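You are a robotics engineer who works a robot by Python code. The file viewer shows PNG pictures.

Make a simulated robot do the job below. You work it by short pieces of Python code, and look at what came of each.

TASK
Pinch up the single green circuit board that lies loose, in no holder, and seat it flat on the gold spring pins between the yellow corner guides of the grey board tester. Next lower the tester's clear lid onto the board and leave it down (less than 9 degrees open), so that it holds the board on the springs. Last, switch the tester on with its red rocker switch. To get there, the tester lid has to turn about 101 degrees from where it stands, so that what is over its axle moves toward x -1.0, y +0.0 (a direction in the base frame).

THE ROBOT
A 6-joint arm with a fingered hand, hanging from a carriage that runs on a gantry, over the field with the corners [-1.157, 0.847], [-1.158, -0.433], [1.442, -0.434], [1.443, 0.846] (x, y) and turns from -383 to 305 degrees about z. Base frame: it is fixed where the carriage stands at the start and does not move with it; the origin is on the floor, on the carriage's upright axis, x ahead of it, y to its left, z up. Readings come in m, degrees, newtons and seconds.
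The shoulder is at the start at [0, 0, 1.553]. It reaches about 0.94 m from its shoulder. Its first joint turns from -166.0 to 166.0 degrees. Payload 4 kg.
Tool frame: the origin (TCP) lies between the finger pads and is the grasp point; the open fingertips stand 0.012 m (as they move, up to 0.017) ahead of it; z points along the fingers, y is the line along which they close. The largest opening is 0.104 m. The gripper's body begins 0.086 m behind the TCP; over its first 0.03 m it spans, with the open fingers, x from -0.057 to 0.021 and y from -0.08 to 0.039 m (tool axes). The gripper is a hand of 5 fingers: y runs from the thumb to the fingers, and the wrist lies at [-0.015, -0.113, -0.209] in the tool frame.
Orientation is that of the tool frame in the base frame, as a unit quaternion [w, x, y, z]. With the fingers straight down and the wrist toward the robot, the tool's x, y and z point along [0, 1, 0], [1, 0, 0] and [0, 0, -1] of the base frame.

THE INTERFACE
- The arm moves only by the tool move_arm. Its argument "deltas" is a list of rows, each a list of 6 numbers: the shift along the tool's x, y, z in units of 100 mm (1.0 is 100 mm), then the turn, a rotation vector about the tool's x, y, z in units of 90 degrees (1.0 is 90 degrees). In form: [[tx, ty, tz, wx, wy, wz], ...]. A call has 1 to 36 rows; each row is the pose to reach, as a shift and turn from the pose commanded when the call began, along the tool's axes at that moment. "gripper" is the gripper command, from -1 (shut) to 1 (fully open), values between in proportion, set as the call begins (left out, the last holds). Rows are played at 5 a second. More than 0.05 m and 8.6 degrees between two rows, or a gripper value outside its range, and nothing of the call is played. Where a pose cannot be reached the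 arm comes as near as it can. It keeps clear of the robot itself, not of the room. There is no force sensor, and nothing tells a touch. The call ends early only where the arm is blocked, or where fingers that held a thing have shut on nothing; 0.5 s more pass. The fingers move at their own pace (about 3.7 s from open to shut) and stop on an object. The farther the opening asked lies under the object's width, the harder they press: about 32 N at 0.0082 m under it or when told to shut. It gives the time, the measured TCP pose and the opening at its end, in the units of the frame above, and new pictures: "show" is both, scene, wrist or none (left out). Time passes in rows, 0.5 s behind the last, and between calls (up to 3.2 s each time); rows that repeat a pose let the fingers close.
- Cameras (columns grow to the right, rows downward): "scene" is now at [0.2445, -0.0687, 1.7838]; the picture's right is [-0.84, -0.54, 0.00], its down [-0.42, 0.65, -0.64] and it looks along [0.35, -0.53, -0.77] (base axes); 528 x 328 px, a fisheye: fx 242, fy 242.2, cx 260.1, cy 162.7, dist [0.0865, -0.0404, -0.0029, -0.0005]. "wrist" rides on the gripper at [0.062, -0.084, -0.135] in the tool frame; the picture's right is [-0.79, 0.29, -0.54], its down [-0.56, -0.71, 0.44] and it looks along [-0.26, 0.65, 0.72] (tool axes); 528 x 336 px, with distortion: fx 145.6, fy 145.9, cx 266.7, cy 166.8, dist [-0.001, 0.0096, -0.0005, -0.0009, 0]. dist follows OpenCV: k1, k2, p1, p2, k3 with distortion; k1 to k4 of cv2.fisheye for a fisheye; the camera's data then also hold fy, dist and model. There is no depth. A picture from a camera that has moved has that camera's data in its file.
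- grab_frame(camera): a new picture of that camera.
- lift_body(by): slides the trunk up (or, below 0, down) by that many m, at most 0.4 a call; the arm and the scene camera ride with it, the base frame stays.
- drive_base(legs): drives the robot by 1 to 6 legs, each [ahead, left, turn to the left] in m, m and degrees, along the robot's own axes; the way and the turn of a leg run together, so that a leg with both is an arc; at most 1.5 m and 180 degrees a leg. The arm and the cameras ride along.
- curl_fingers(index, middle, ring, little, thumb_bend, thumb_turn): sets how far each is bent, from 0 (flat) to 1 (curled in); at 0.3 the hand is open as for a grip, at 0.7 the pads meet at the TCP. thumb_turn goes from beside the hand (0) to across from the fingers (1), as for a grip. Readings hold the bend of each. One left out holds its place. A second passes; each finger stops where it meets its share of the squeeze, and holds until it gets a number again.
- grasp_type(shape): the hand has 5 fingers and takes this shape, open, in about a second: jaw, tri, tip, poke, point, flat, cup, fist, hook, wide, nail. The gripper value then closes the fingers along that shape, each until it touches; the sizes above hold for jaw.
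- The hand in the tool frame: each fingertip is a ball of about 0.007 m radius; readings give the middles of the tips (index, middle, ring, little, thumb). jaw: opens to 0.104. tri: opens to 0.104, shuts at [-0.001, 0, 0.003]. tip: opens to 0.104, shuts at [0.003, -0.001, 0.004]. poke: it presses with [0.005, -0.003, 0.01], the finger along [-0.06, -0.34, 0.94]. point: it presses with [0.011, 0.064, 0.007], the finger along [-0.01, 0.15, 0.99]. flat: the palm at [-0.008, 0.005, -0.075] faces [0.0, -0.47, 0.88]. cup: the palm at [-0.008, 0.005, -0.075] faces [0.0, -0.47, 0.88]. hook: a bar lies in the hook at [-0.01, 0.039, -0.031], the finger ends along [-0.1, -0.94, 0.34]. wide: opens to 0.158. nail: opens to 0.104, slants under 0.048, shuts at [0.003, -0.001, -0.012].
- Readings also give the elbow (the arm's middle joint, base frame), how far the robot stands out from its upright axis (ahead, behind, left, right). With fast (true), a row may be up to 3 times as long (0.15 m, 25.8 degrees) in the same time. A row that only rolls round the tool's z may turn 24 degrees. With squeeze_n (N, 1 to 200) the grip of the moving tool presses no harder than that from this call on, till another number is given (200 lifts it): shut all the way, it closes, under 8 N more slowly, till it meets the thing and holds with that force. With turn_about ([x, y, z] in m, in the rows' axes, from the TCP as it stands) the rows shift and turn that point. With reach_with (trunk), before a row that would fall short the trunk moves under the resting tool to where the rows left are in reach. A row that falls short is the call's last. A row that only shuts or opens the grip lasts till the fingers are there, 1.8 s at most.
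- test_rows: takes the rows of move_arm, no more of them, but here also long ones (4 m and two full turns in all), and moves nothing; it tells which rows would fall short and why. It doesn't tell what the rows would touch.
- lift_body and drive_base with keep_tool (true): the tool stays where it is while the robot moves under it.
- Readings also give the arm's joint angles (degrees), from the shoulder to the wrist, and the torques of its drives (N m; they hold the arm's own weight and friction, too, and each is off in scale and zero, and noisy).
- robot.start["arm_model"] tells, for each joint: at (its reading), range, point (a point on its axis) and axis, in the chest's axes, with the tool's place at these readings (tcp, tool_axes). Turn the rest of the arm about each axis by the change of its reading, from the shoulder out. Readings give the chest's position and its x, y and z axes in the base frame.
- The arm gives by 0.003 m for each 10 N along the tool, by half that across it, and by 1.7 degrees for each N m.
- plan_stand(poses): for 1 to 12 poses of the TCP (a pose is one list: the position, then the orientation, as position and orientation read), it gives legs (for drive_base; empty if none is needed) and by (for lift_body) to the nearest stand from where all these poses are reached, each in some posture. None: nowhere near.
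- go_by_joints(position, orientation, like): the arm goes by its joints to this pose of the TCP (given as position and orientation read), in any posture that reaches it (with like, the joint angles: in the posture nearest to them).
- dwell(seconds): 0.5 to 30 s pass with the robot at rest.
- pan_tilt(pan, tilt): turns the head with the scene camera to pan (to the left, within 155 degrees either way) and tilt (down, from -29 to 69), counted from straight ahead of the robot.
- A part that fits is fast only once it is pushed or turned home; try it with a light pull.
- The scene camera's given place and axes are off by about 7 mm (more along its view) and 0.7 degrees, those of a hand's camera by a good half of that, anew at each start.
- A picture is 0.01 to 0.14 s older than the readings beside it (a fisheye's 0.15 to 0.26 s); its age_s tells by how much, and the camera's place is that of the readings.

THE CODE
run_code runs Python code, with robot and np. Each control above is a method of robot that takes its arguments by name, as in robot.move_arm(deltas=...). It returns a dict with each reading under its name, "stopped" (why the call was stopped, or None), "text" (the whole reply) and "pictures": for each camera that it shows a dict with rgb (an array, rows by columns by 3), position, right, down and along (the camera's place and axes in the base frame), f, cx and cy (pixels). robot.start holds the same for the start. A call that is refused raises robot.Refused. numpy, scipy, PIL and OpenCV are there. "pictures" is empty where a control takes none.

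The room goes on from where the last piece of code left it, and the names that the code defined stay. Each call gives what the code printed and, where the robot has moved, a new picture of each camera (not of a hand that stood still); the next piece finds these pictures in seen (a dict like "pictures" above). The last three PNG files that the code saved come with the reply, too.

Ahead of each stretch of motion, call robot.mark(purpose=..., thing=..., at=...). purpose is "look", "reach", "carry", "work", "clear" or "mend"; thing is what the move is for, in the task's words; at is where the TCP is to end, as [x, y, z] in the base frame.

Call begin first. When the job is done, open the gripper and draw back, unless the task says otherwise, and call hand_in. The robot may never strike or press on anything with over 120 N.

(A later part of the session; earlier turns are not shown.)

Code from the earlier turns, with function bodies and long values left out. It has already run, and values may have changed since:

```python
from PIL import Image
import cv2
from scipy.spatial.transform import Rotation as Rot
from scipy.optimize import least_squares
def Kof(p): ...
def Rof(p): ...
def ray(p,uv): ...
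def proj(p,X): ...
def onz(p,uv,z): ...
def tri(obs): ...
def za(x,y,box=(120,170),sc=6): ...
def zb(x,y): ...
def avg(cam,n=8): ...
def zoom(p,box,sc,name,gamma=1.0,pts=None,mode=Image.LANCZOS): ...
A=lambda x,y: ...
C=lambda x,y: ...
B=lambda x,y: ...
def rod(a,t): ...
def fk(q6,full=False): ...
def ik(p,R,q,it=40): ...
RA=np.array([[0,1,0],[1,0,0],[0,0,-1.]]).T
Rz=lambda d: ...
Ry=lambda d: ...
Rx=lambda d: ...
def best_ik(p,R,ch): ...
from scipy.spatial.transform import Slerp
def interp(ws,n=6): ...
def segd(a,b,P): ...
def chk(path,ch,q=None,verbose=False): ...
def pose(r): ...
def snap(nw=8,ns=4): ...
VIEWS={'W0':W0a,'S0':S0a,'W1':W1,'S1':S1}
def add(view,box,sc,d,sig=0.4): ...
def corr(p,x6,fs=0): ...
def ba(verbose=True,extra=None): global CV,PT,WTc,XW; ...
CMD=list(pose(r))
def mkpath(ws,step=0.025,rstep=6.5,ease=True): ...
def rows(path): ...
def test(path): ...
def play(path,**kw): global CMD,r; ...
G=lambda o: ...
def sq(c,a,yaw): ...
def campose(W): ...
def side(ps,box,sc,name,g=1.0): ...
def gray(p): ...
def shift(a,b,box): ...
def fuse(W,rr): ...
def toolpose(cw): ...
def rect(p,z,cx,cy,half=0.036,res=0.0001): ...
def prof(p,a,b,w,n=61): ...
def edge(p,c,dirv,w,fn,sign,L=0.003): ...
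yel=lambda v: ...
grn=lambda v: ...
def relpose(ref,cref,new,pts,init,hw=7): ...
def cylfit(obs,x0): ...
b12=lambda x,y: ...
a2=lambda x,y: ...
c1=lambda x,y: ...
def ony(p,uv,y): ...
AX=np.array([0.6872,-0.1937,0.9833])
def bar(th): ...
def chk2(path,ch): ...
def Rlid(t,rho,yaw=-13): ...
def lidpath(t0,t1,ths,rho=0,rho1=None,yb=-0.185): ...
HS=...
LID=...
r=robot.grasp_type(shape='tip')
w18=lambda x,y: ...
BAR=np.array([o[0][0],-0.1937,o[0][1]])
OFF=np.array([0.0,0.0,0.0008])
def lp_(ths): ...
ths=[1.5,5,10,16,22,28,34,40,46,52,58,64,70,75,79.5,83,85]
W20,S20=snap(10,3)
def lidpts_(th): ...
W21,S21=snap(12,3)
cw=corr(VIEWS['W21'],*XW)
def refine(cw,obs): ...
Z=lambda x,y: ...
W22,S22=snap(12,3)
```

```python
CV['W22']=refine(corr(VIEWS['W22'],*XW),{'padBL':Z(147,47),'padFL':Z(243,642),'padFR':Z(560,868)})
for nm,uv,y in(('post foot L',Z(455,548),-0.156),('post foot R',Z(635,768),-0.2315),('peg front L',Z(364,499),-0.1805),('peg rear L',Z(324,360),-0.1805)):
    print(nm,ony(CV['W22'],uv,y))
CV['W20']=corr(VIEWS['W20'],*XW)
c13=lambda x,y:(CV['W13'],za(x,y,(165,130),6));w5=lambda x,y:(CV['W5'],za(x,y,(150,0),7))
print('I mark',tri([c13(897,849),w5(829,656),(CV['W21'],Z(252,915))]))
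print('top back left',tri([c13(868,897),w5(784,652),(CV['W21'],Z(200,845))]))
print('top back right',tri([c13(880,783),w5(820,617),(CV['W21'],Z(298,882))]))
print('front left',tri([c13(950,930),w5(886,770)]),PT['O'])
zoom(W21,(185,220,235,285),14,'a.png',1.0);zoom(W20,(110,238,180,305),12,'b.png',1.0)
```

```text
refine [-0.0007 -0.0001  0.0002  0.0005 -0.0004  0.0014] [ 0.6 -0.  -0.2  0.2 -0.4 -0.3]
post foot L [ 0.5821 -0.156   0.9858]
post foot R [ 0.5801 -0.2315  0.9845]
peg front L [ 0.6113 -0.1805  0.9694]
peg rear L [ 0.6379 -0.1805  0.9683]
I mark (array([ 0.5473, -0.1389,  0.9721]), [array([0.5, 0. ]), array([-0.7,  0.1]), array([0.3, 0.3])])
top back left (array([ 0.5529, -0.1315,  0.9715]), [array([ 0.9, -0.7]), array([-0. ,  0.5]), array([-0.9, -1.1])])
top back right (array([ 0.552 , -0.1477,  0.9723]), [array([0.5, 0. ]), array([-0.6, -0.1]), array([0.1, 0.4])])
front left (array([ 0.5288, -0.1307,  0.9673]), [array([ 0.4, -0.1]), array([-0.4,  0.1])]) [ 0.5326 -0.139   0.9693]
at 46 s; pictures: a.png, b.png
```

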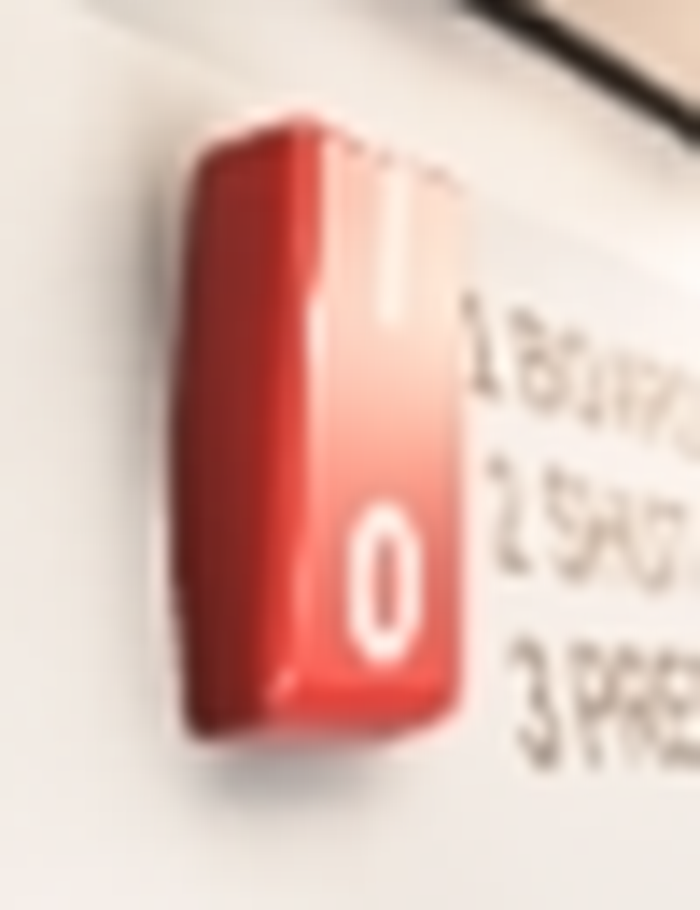

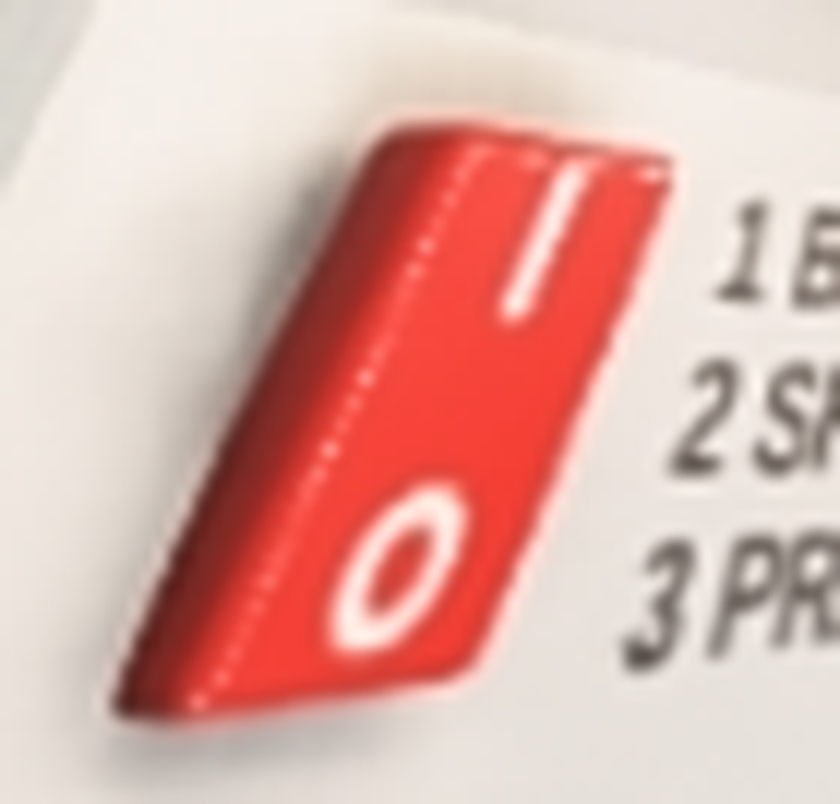

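```python
Rs=Ry(-12)@Rz(-65)@Ry(-22)@RA
PK=np.array([0.0054,-0.0006,0.0034])
print('finger dir',Rs@np.array([-0.06,-0.34,0.94]))
ph=np.array([0.545,-0.137,0.9725+0.007+0.028])-Rs@PK
robot.mark(purpose='clear',thing="handle of the tester's clear lid",at=list(map(float,ph)))
play([(CMD[0],CMD[1])],gripper=G(0.026))
Wt=avg('wrist',8);zoom(Wt,(185,135,295,255),8,'b.png',1.0)
sl=Slerp([0,1],Rot.from_matrix([CMD[1],Rs]))
path=mkpath([(CMD[0]+[-0.011,0.012,0.021],sl(0.08).as_matrix()),(CMD[0]+[-0.028,0.036,0.02],sl(0.6).as_matrix()),(ph,Rs)],0.012,7)
LIDC=(LID-AX)@Ry(-105).T+AX
for p,R in path:
    P=HS[:,:3]@R.T+p;d=np.linalg.norm(P[:,None]-LIDC[None],axis=2).min(1)-HS[:,3];d[1]=9;print(p,d.min().round(3),d.argmin())
print(test(path))
```

```text
finger dir [ 0.1697 -0.0588 -0.9852]
t 48.0 pos [ 0.58   -0.1869  1.0136] err mm [-0.4 -0.5  0.9] deg [ 0.19  0.07 -0.29] open 0.0285
 q [51.9, 3.8, 0.0, 56.2, -40.8, 14.9, -49.6] tq [-0.36, 9.67, 0.0, 7.41, -0.87, 1.14, 0.15]
 tips [0.0074, 0.0188, 0.0041] [-0.0004, -0.0207, 0.0029] bend [0.61, 0.93, 0.95, 0.96, 0.59, 1.0]
[ 0.5774 -0.1834  1.0204] 0.008 0
[ 0.5742 -0.18    1.0279] 0.01 4
[ 0.5707 -0.176   1.0332] 0.013 4
[ 0.567  -0.1713  1.0337] 0.013 0
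[ 0.5631 -0.1655  1.0336] 0.012 0
[ 0.559  -0.1593  1.0333] 0.012 0
[ 0.555  -0.1536  1.033 ] 0.013 0
[ 0.5512 -0.1491  1.0323] 0.014 0
[ 0.5476 -0.1455  1.0283] 0.013 0
[ 0.5445 -0.1427  1.0224] 0.012 0
[ 0.5418 -0.1405  1.016 ] 0.012 0
[ 0.5392 -0.1386  1.0097] 0.014 0
every row is in reach
fingertips at the last pose, as now bent (base frame): [[0.553, -0.153, 1.017], [0.513, -0.124, 1.048], [0.495, -0.125, 1.051], [0.478, -0.128, 1.052], [0.534, -0.122, 0.998]]
at 48 s; pictures: scene, wrist, b.png
```

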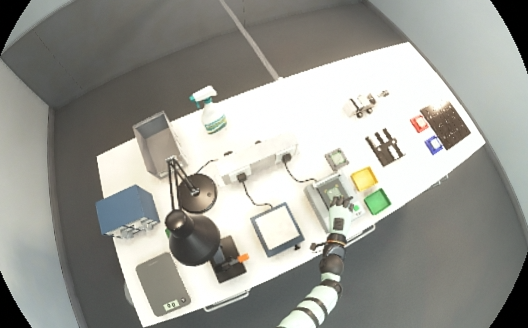

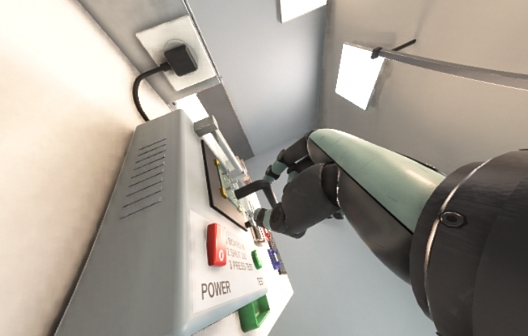

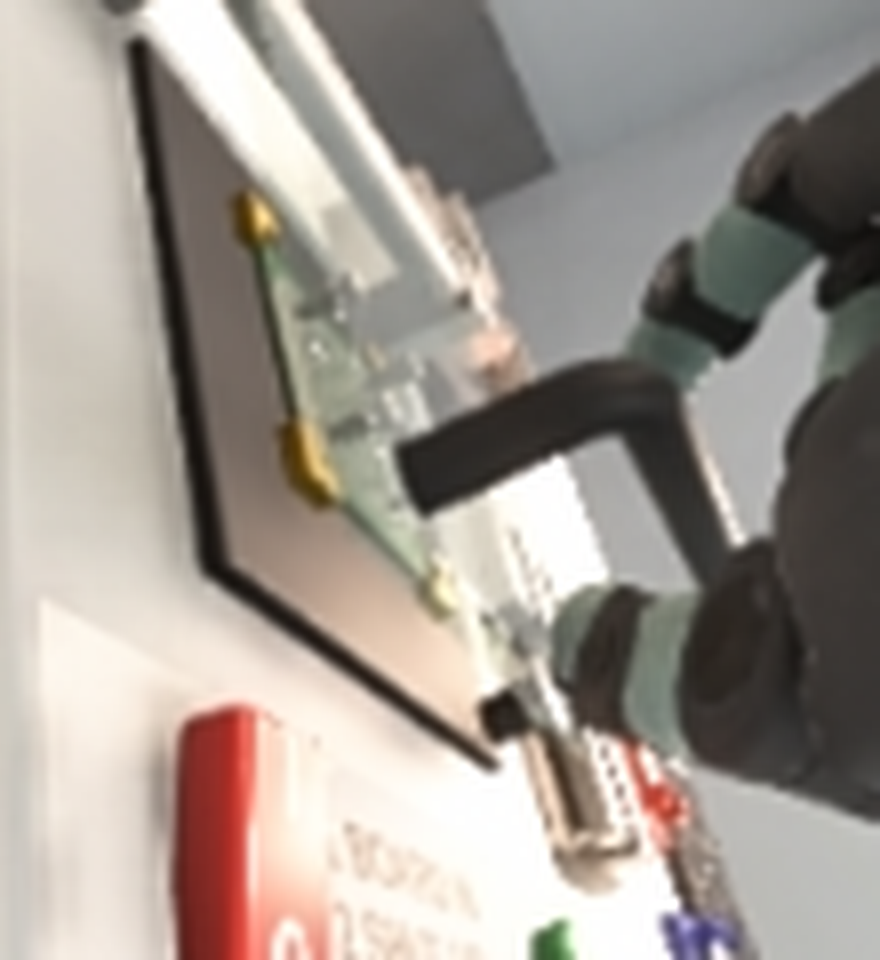

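```python
ph=ph+[0,0,0.008]
robot.mark(purpose='reach',thing='red rocker switch',at=list(map(float,np.array([0.5485,-0.139,0.9795])-Rs@PK)))
path=mkpath([(CMD[0]+[-0.011,0.012,0.021],sl(0.08).as_matrix()),(CMD[0]+[-0.028,0.036,0.021],sl(0.6).as_matrix()),(ph,Rs)],0.014,7)
play(path)
r=robot.grasp_type(shape='poke');print(r['text'])
W23,S23=snap(12,3);VIEWS['W23']=fuse(W23,r);cw=corr(VIEWS['W23'],*XW)
p,R=VIEWS['W23']['tcp'];tips=np.array(r['fingertips'])@R.T+p;print(p-CMD[0],tips)
zoom(W23,(160,70,340,260),6,'a.png',1.0,proj(cw,np.r_[tips[[0,4]],[PT[k] for k in('O','padFL','padBL','hingeL','g4o')],[[0.5473,-0.1389,0.9721]],lidpts_(105)]))
```

```text
t 50.9 pos [ 0.5405 -0.139   1.0165] err mm [ 1.3 -0.4 -1.2] deg [ 0.01 -0.16 -0.3 ] open 0.0283
 q [41.3, -11.4, 0.0, 86.5, -10.8, -10.8, 9.1] tq [-0.21, 5.66, -0.28, 9.22, -0.1, 1.09, 0.17]
 tips [0.0074, 0.0188, 0.0041] [-0.0004, -0.0207, 0.0029] bend [0.61, 0.93, 0.95, 0.96, 0.59, 1.0]
t: 52.5
position: [0.5401, -0.1392, 1.0168]
orientation: [0.208, 0.949, 0.191, 0.141]
opening: 0.0
shape: poke
bend: [0.73, 0.9, 0.93, 0.91, 1.0, 0.88]
fingertips: [[0.0047, -0.0047, 0.0011], [-0.0106, -0.0029, -0.0422], [-0.0259, -0.0067, -0.0515], [-0.0426, -0.01, -0.0548], [0.0153, 0.0008, -0.0353]]
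joint angles: [41.4, -11.4, 0.0, 86.6, -10.8, -10.8, 9.0]
joint torques: [-0.32, 5.84, -0.08, 8.66, -0.16, 1.12, 0.08]
elbow: [0.3096, 0.303, 1.2608]
trunk travel left (down, up): [-0.592, 0.006]
robot x, y, heading: [0.3199, 0.2656, -29.6]
stands out: [0.412, 0.105, 0.1, 0.3]
chest position: [0.3207, 0.2671, 1.6413]
chest axes: [[0.867, -0.4983, 0.0], [0.4983, 0.867, 0.0], [0.0, 0.0, 1.0]]
head pan, tilt: [4.9, 68.7]
[ 0.0005 -0.0001 -0.0001] [[ 0.5428 -0.1332  1.0155]
 [ 0.5148 -0.1264  1.0512]
 [ 0.4968 -0.1264  1.0548]
 [ 0.4798 -0.1295  1.053 ]
 [ 0.5413 -0.121   1.0517]]
at 52 s; pictures: scene, wrist, a.png
```

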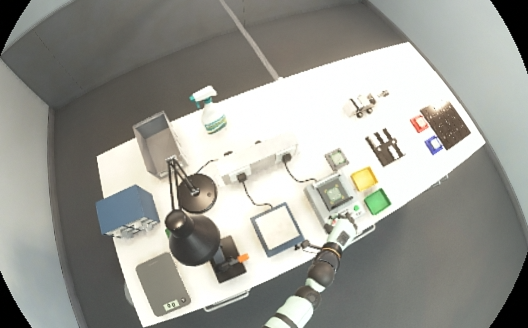

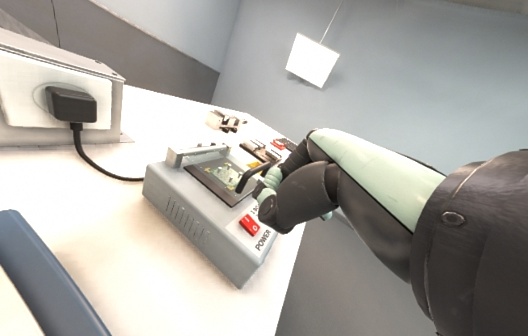

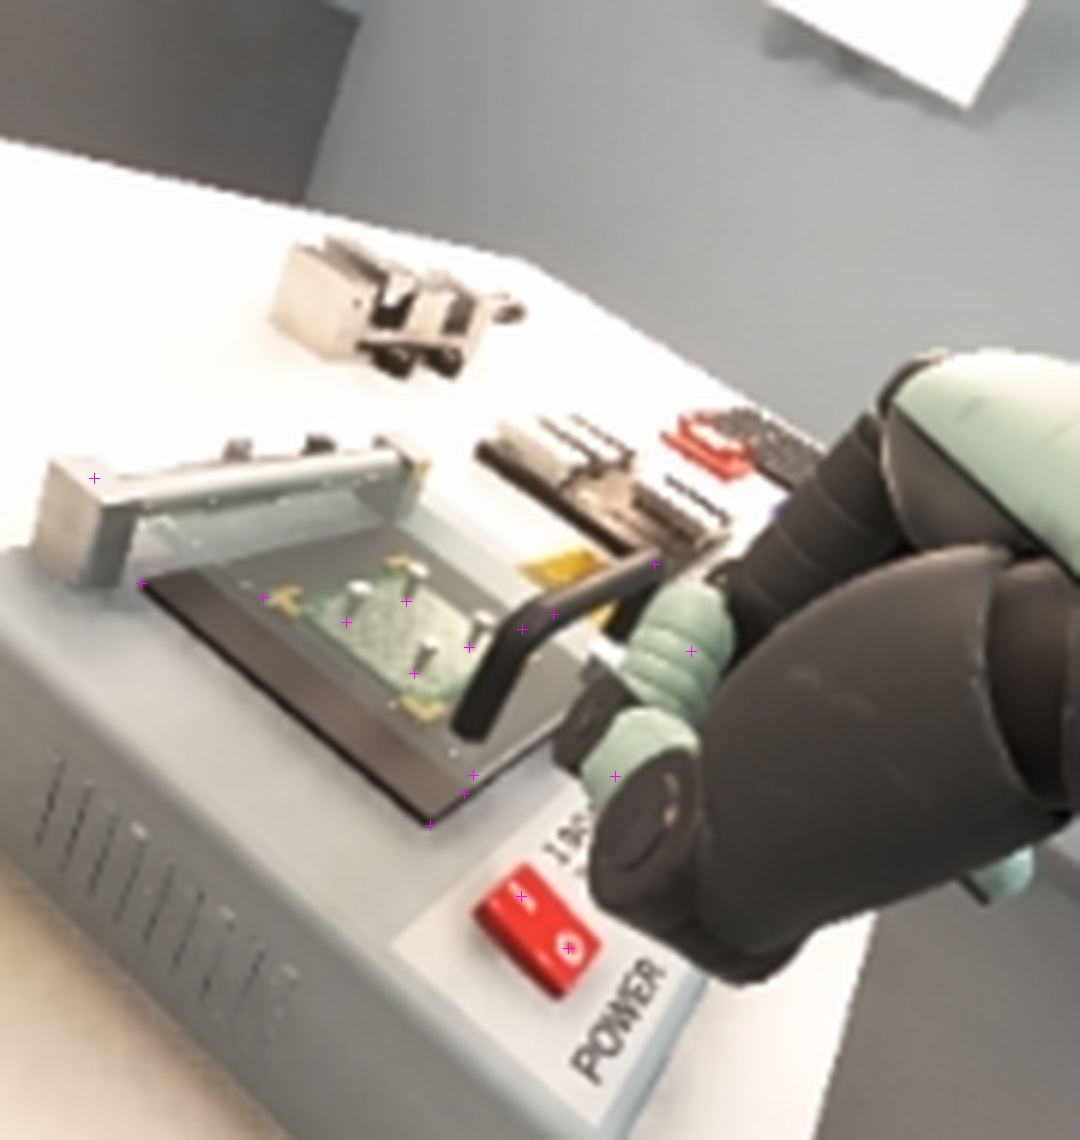

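```python
import re,ast
t=test([(CMD[0],CMD[1])]);print(t)
tp=np.array(ast.literal_eval(t[t.index('[['):]));print((tp-CMD[0])@CMD[1])
```

```text
every row is in reach
fingertips at the last pose, as now bent (base frame): [[0.542, -0.133, 1.016], [0.515, -0.126, 1.052], [0.496, -0.126, 1.056], [0.48, -0.129, 1.054], [0.541, -0.121, 1.052]]
[[ 0.0045 -0.0047  0.0006]
 [-0.0097 -0.0027 -0.0427]
 [-0.0258 -0.0067 -0.0528]
 [-0.0416 -0.0099 -0.0556]
 [ 0.0155  0.0011 -0.0353]]
at 52 s; pictures: scene, wrist
```

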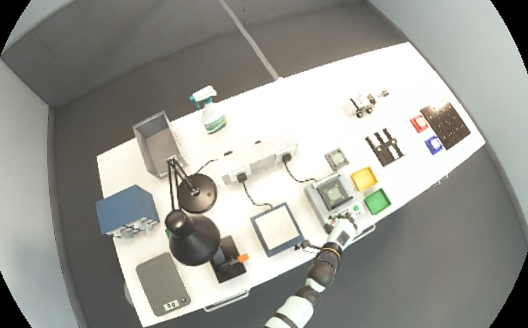

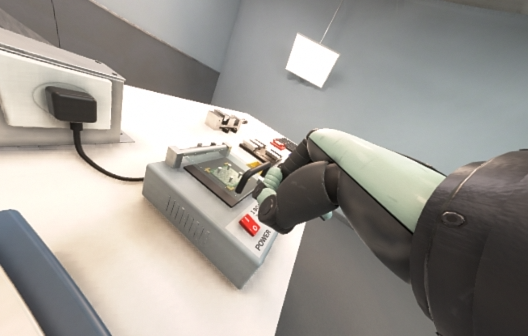

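```python
tgt=np.array([0.548,-0.139,0.9725+0.007])
PK=np.array([0.005,-0.003,0.002])
play(mkpath([(tgt+[0,0,0.007]-Rs@PK,Rs)],0.011))
PK=np.array(r['fingertips'][0]);print(r['fingertips'])
W24,S24=snap(8,1);VIEWS['W24']=fuse(W24,r);off=(VIEWS['W24']['tcp'][0]-CMD[0]+np.array([0.0005,-0.0001,-0.0001]))/2;print(off)
pc=tgt-Rs@PK-off
robot.mark(purpose='work',thing='red rocker switch',at=list(map(float,pc+[0.0015,0,-0.0045])))
play([(pc+d,Rs) for d in([0,0,0.003],[0,0,0],[0.0006,0,-0.0018],[0.0012,0,-0.0034],[0.0015,0,-0.0046])])
W25,S25=snap(10,3)
side([W24,W25],(215,150,305,250),7,'a.png')
```

```text
t 53.6 pos [ 0.5438 -0.1438  0.9903] err mm [ 0.  -0.8  1.7] deg [-0.04 -0.   -0.11] open 0.0
 q [40.5, -8.8, 0.0, 78.9, -9.9, -5.8, 8.3] tq [-0.53, 6.5, 0.05, 8.92, -0.14, 1.14, 0.13]
 tips [0.005, -0.0015, 0.0019] [0.006, -0.0032, -0.0409] bend [0.71, 0.93, 0.95, 0.96, 1.0, 1.0]
[[0.005, -0.0015, 0.0019], [-0.0093, -0.0045, -0.0469], [-0.0263, -0.0077, -0.0544], [-0.0426, -0.0092, -0.062], [0.006, -0.0032, -0.0409]]
[ 0.0003 -0.      0.0006]
t 55.1 pos [ 0.544  -0.1437  0.9759] err mm [-0.6 -2.   0.2] deg [-0.04 -0.   -0.11] open 0.0
 q [40.3, -7.7, 0.0, 75.3, -9.7, -3.1, 8.0] tq [-0.3, 5.69, -0.07, 7.57, -0.15, 0.72, 0.08]
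 tips [0.005, -0.0001, 0.0026] [0.006, -0.0032, -0.0409] bend [0.71, 0.93, 0.95, 0.96, 1.0, 1.0]
at 55 s; pictures: scene, wrist, t.png, a.png
```

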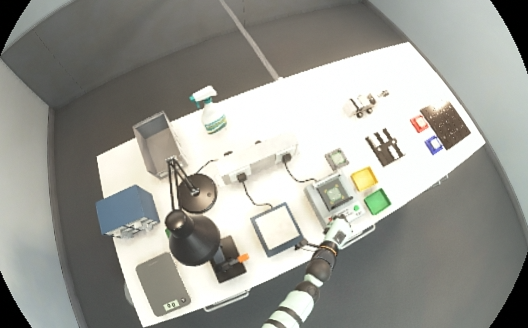

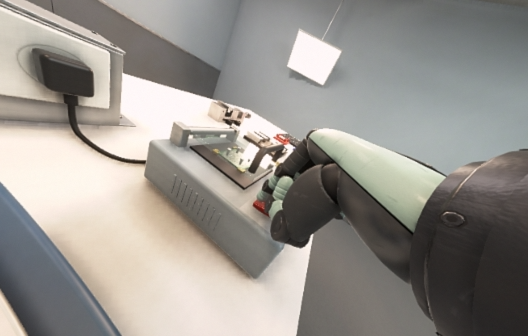

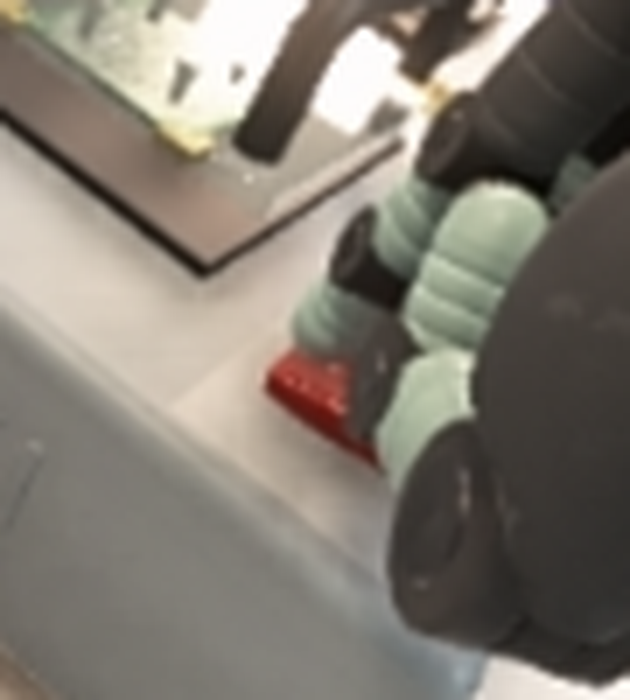

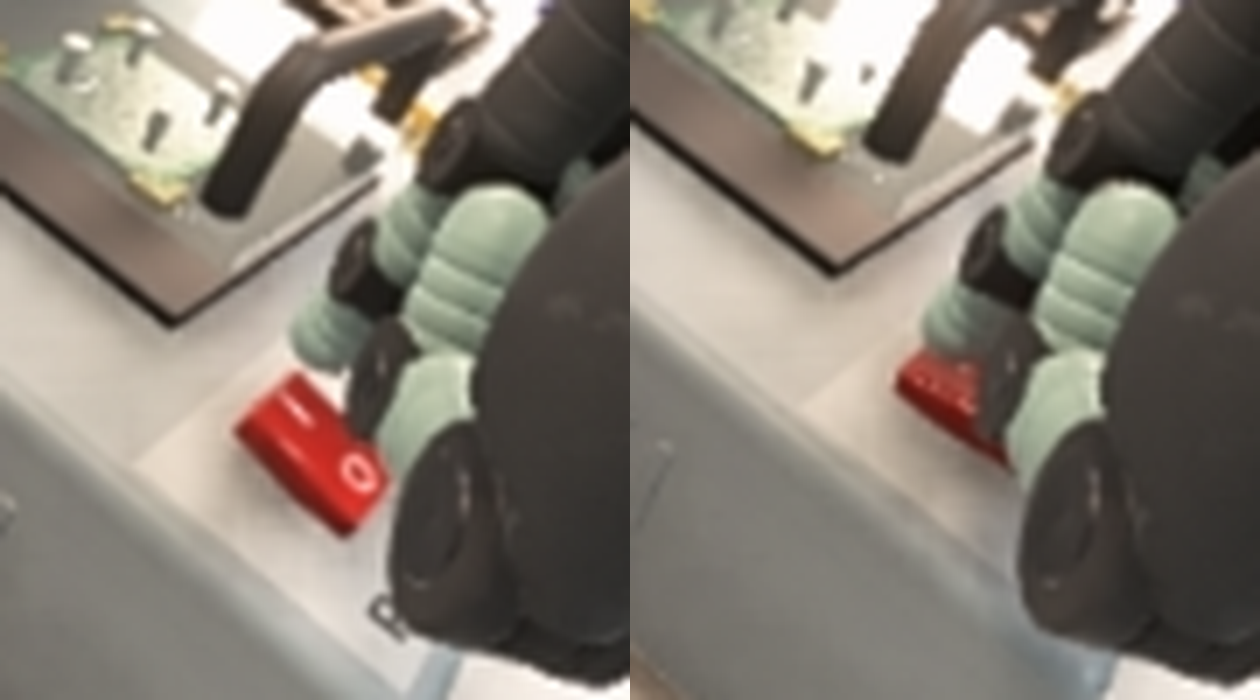

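```python
VIEWS['W25']=fuse(W25,r)
c24=refine(corr(VIEWS['W24'],*XW),{'padFL':za(174,318,(215,150),7),'O':za(358,472,(215,150),7)})
c25=refine(corr(VIEWS['W25'],*XW),{'padFL':za(207,266,(215,150),7)})
def sideview(p,y=-0.1305,res=0.00007):
    xs=np.arange(0.562,0.520,-res);zs=np.arange(0.985,0.957,-res);X,Zz=np.meshgrid(xs,zs)
    uv=proj(p,np.c_[X.ravel(),np.full(X.size,y),Zz.ravel()]).reshape(*X.shape,2).astype(np.float32)
    return cv2.remap(p['rgb'].astype(np.float32),uv[...,0],uv[...,1],cv2.INTER_CUBIC).clip(0,255).astype(np.uint8)
Image.fromarray(np.hstack([sideview(c24),sideview(c25)])).save('a.png')
```

```text
refine [-0.      0.0003  0.0002 -0.0004  0.     -0.0002] [ 0.2  0.4 -0.2 -0.3]
refine [ 0.0001  0.0004 -0.     -0.0006  0.0001 -0.0001] [0.  0.1]
at 55 s; pictures: a.png
```

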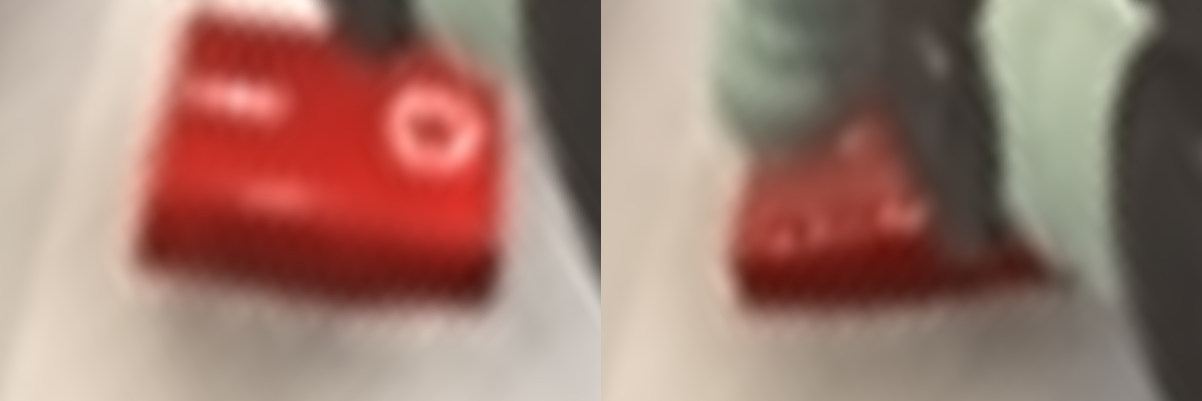

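```python
pe=np.array([0.455,-0.125,1.05])
robot.mark(purpose='clear',thing='red rocker switch',at=list(map(float,pe)))
Re=Ry(-6)@Rz(-50)@Ry(-16)@RA
path=mkpath([(CMD[0]+[-0.002,0,0.022],Rs),(pe,Re)],0.02)
play(path)
r=robot.grasp_type(shape='jaw');print(r['opening'],r['position'])
W26,S26=snap(16,6);VIEWS['W26']=fuse(W26,r);cw=corr(VIEWS['W26'],*XW)
u=proj(cw,[0.56,-0.19,0.96]).astype(int)
zoom(W26,(u[0]-65,u[1]-65,u[0]+65,u[1]+65),8,'a.png',1.0)
zoom(W26,(u[0]-65,u[1]-65,u[0]+65,u[1]+65),8,'b.png',1.0,proj(cw,np.r_[[PT[k] for k in('O','padFL','padBL','hingeL','g4o')],[[0.5473,-0.1389,0.9721]],lidpts_(105)[:3]]))
zoom(S26,(290,155,400,250),9,'c.png',1.3)
```

```text
t 57.3 pos [ 0.4542 -0.1262  1.0501] err mm [-0.8 -1.2  0.1] deg [-0.13 -0.17 -0.16] open 0.0
 q [73.8, -8.8, 0.0, 94.6, -54.7, -30.4, 1.6] tq [-0.3, 6.06, 0.06, 8.26, -0.28, 0.97, 0.2]
 tips [0.005, -0.0001, 0.0026] [0.006, -0.0032, -0.0409] bend [0.71, 0.93, 0.95, 0.96, 1.0, 1.0]
0.0957 [0.4545, -0.1262, 1.05]
at 58 s; pictures: scene, wrist, a.png, b.png, c.png
```

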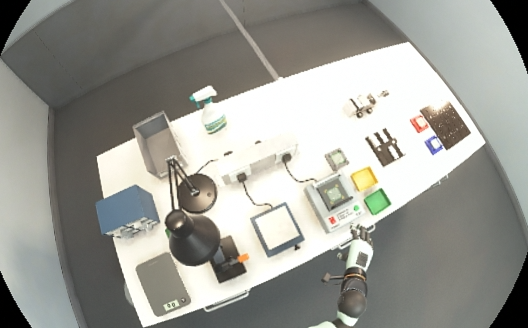

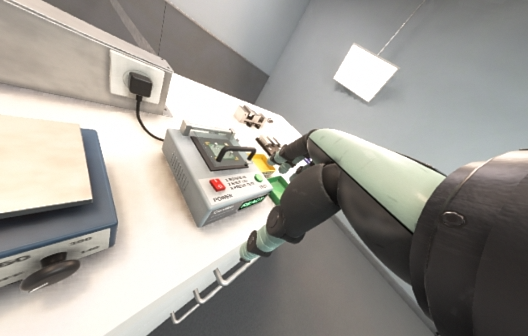

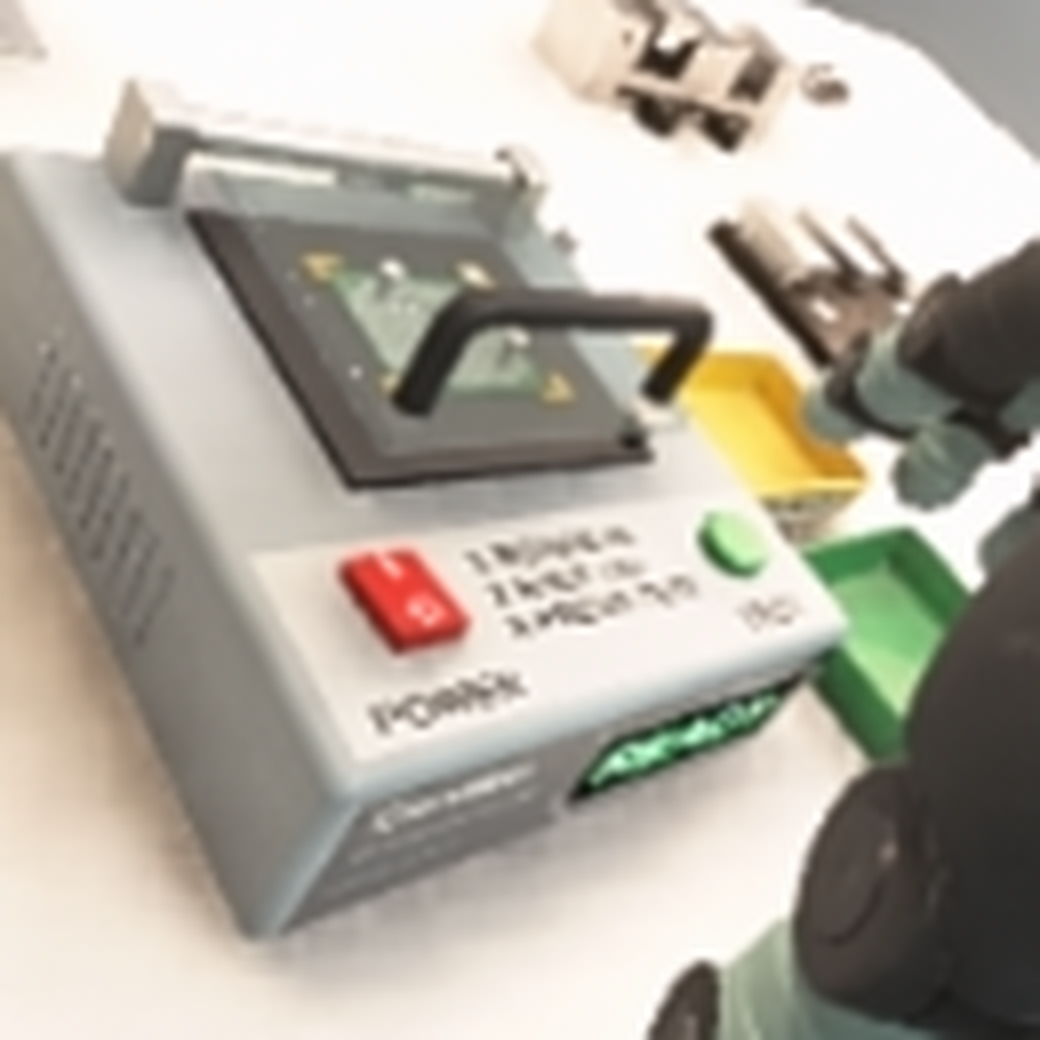

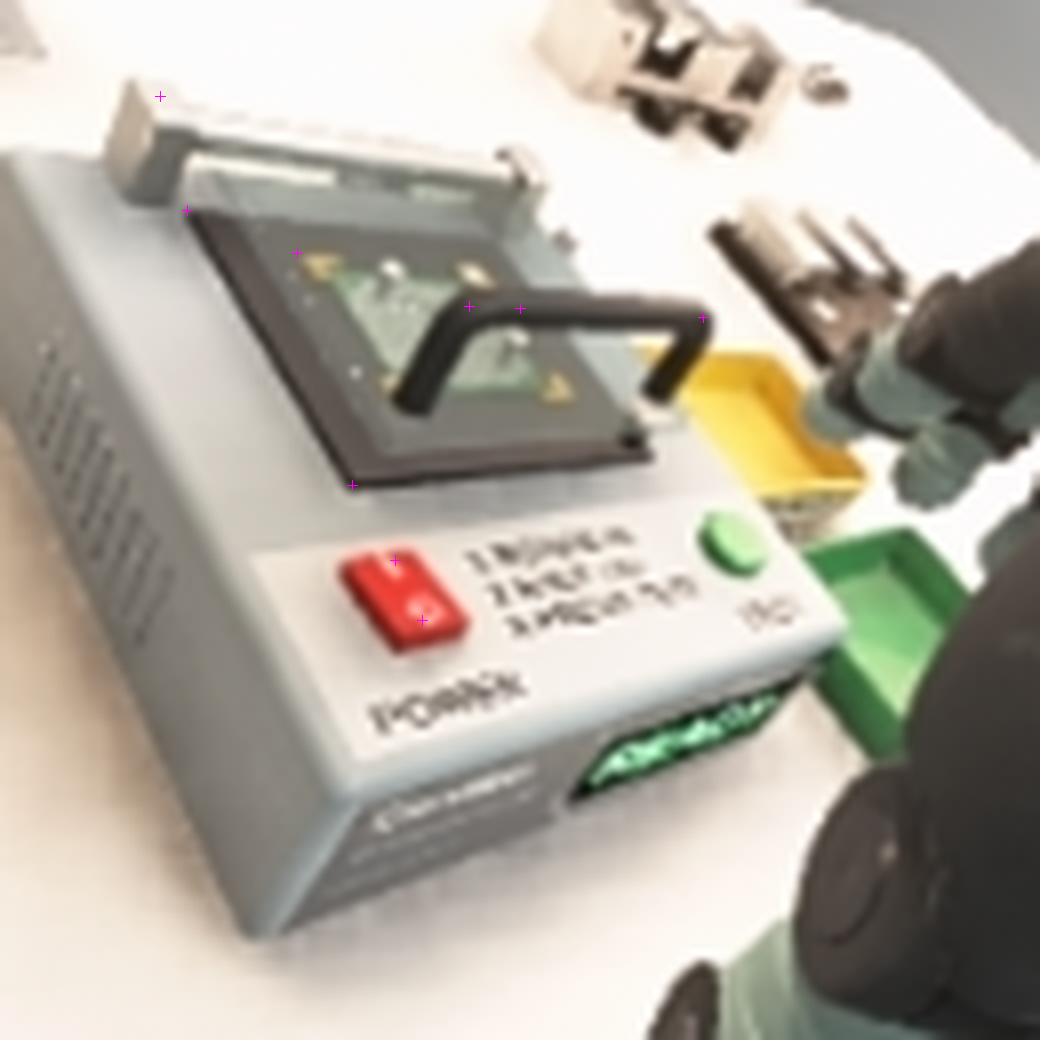

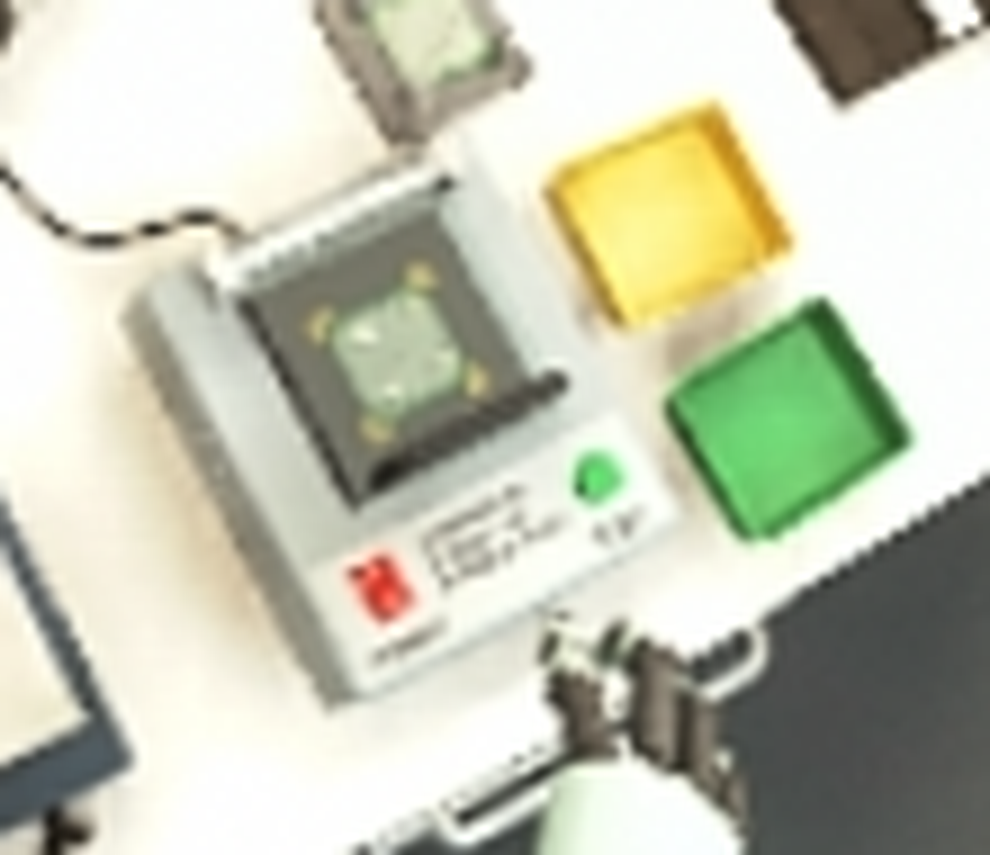

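Request:
hand_in()

```text
Handed in.
```

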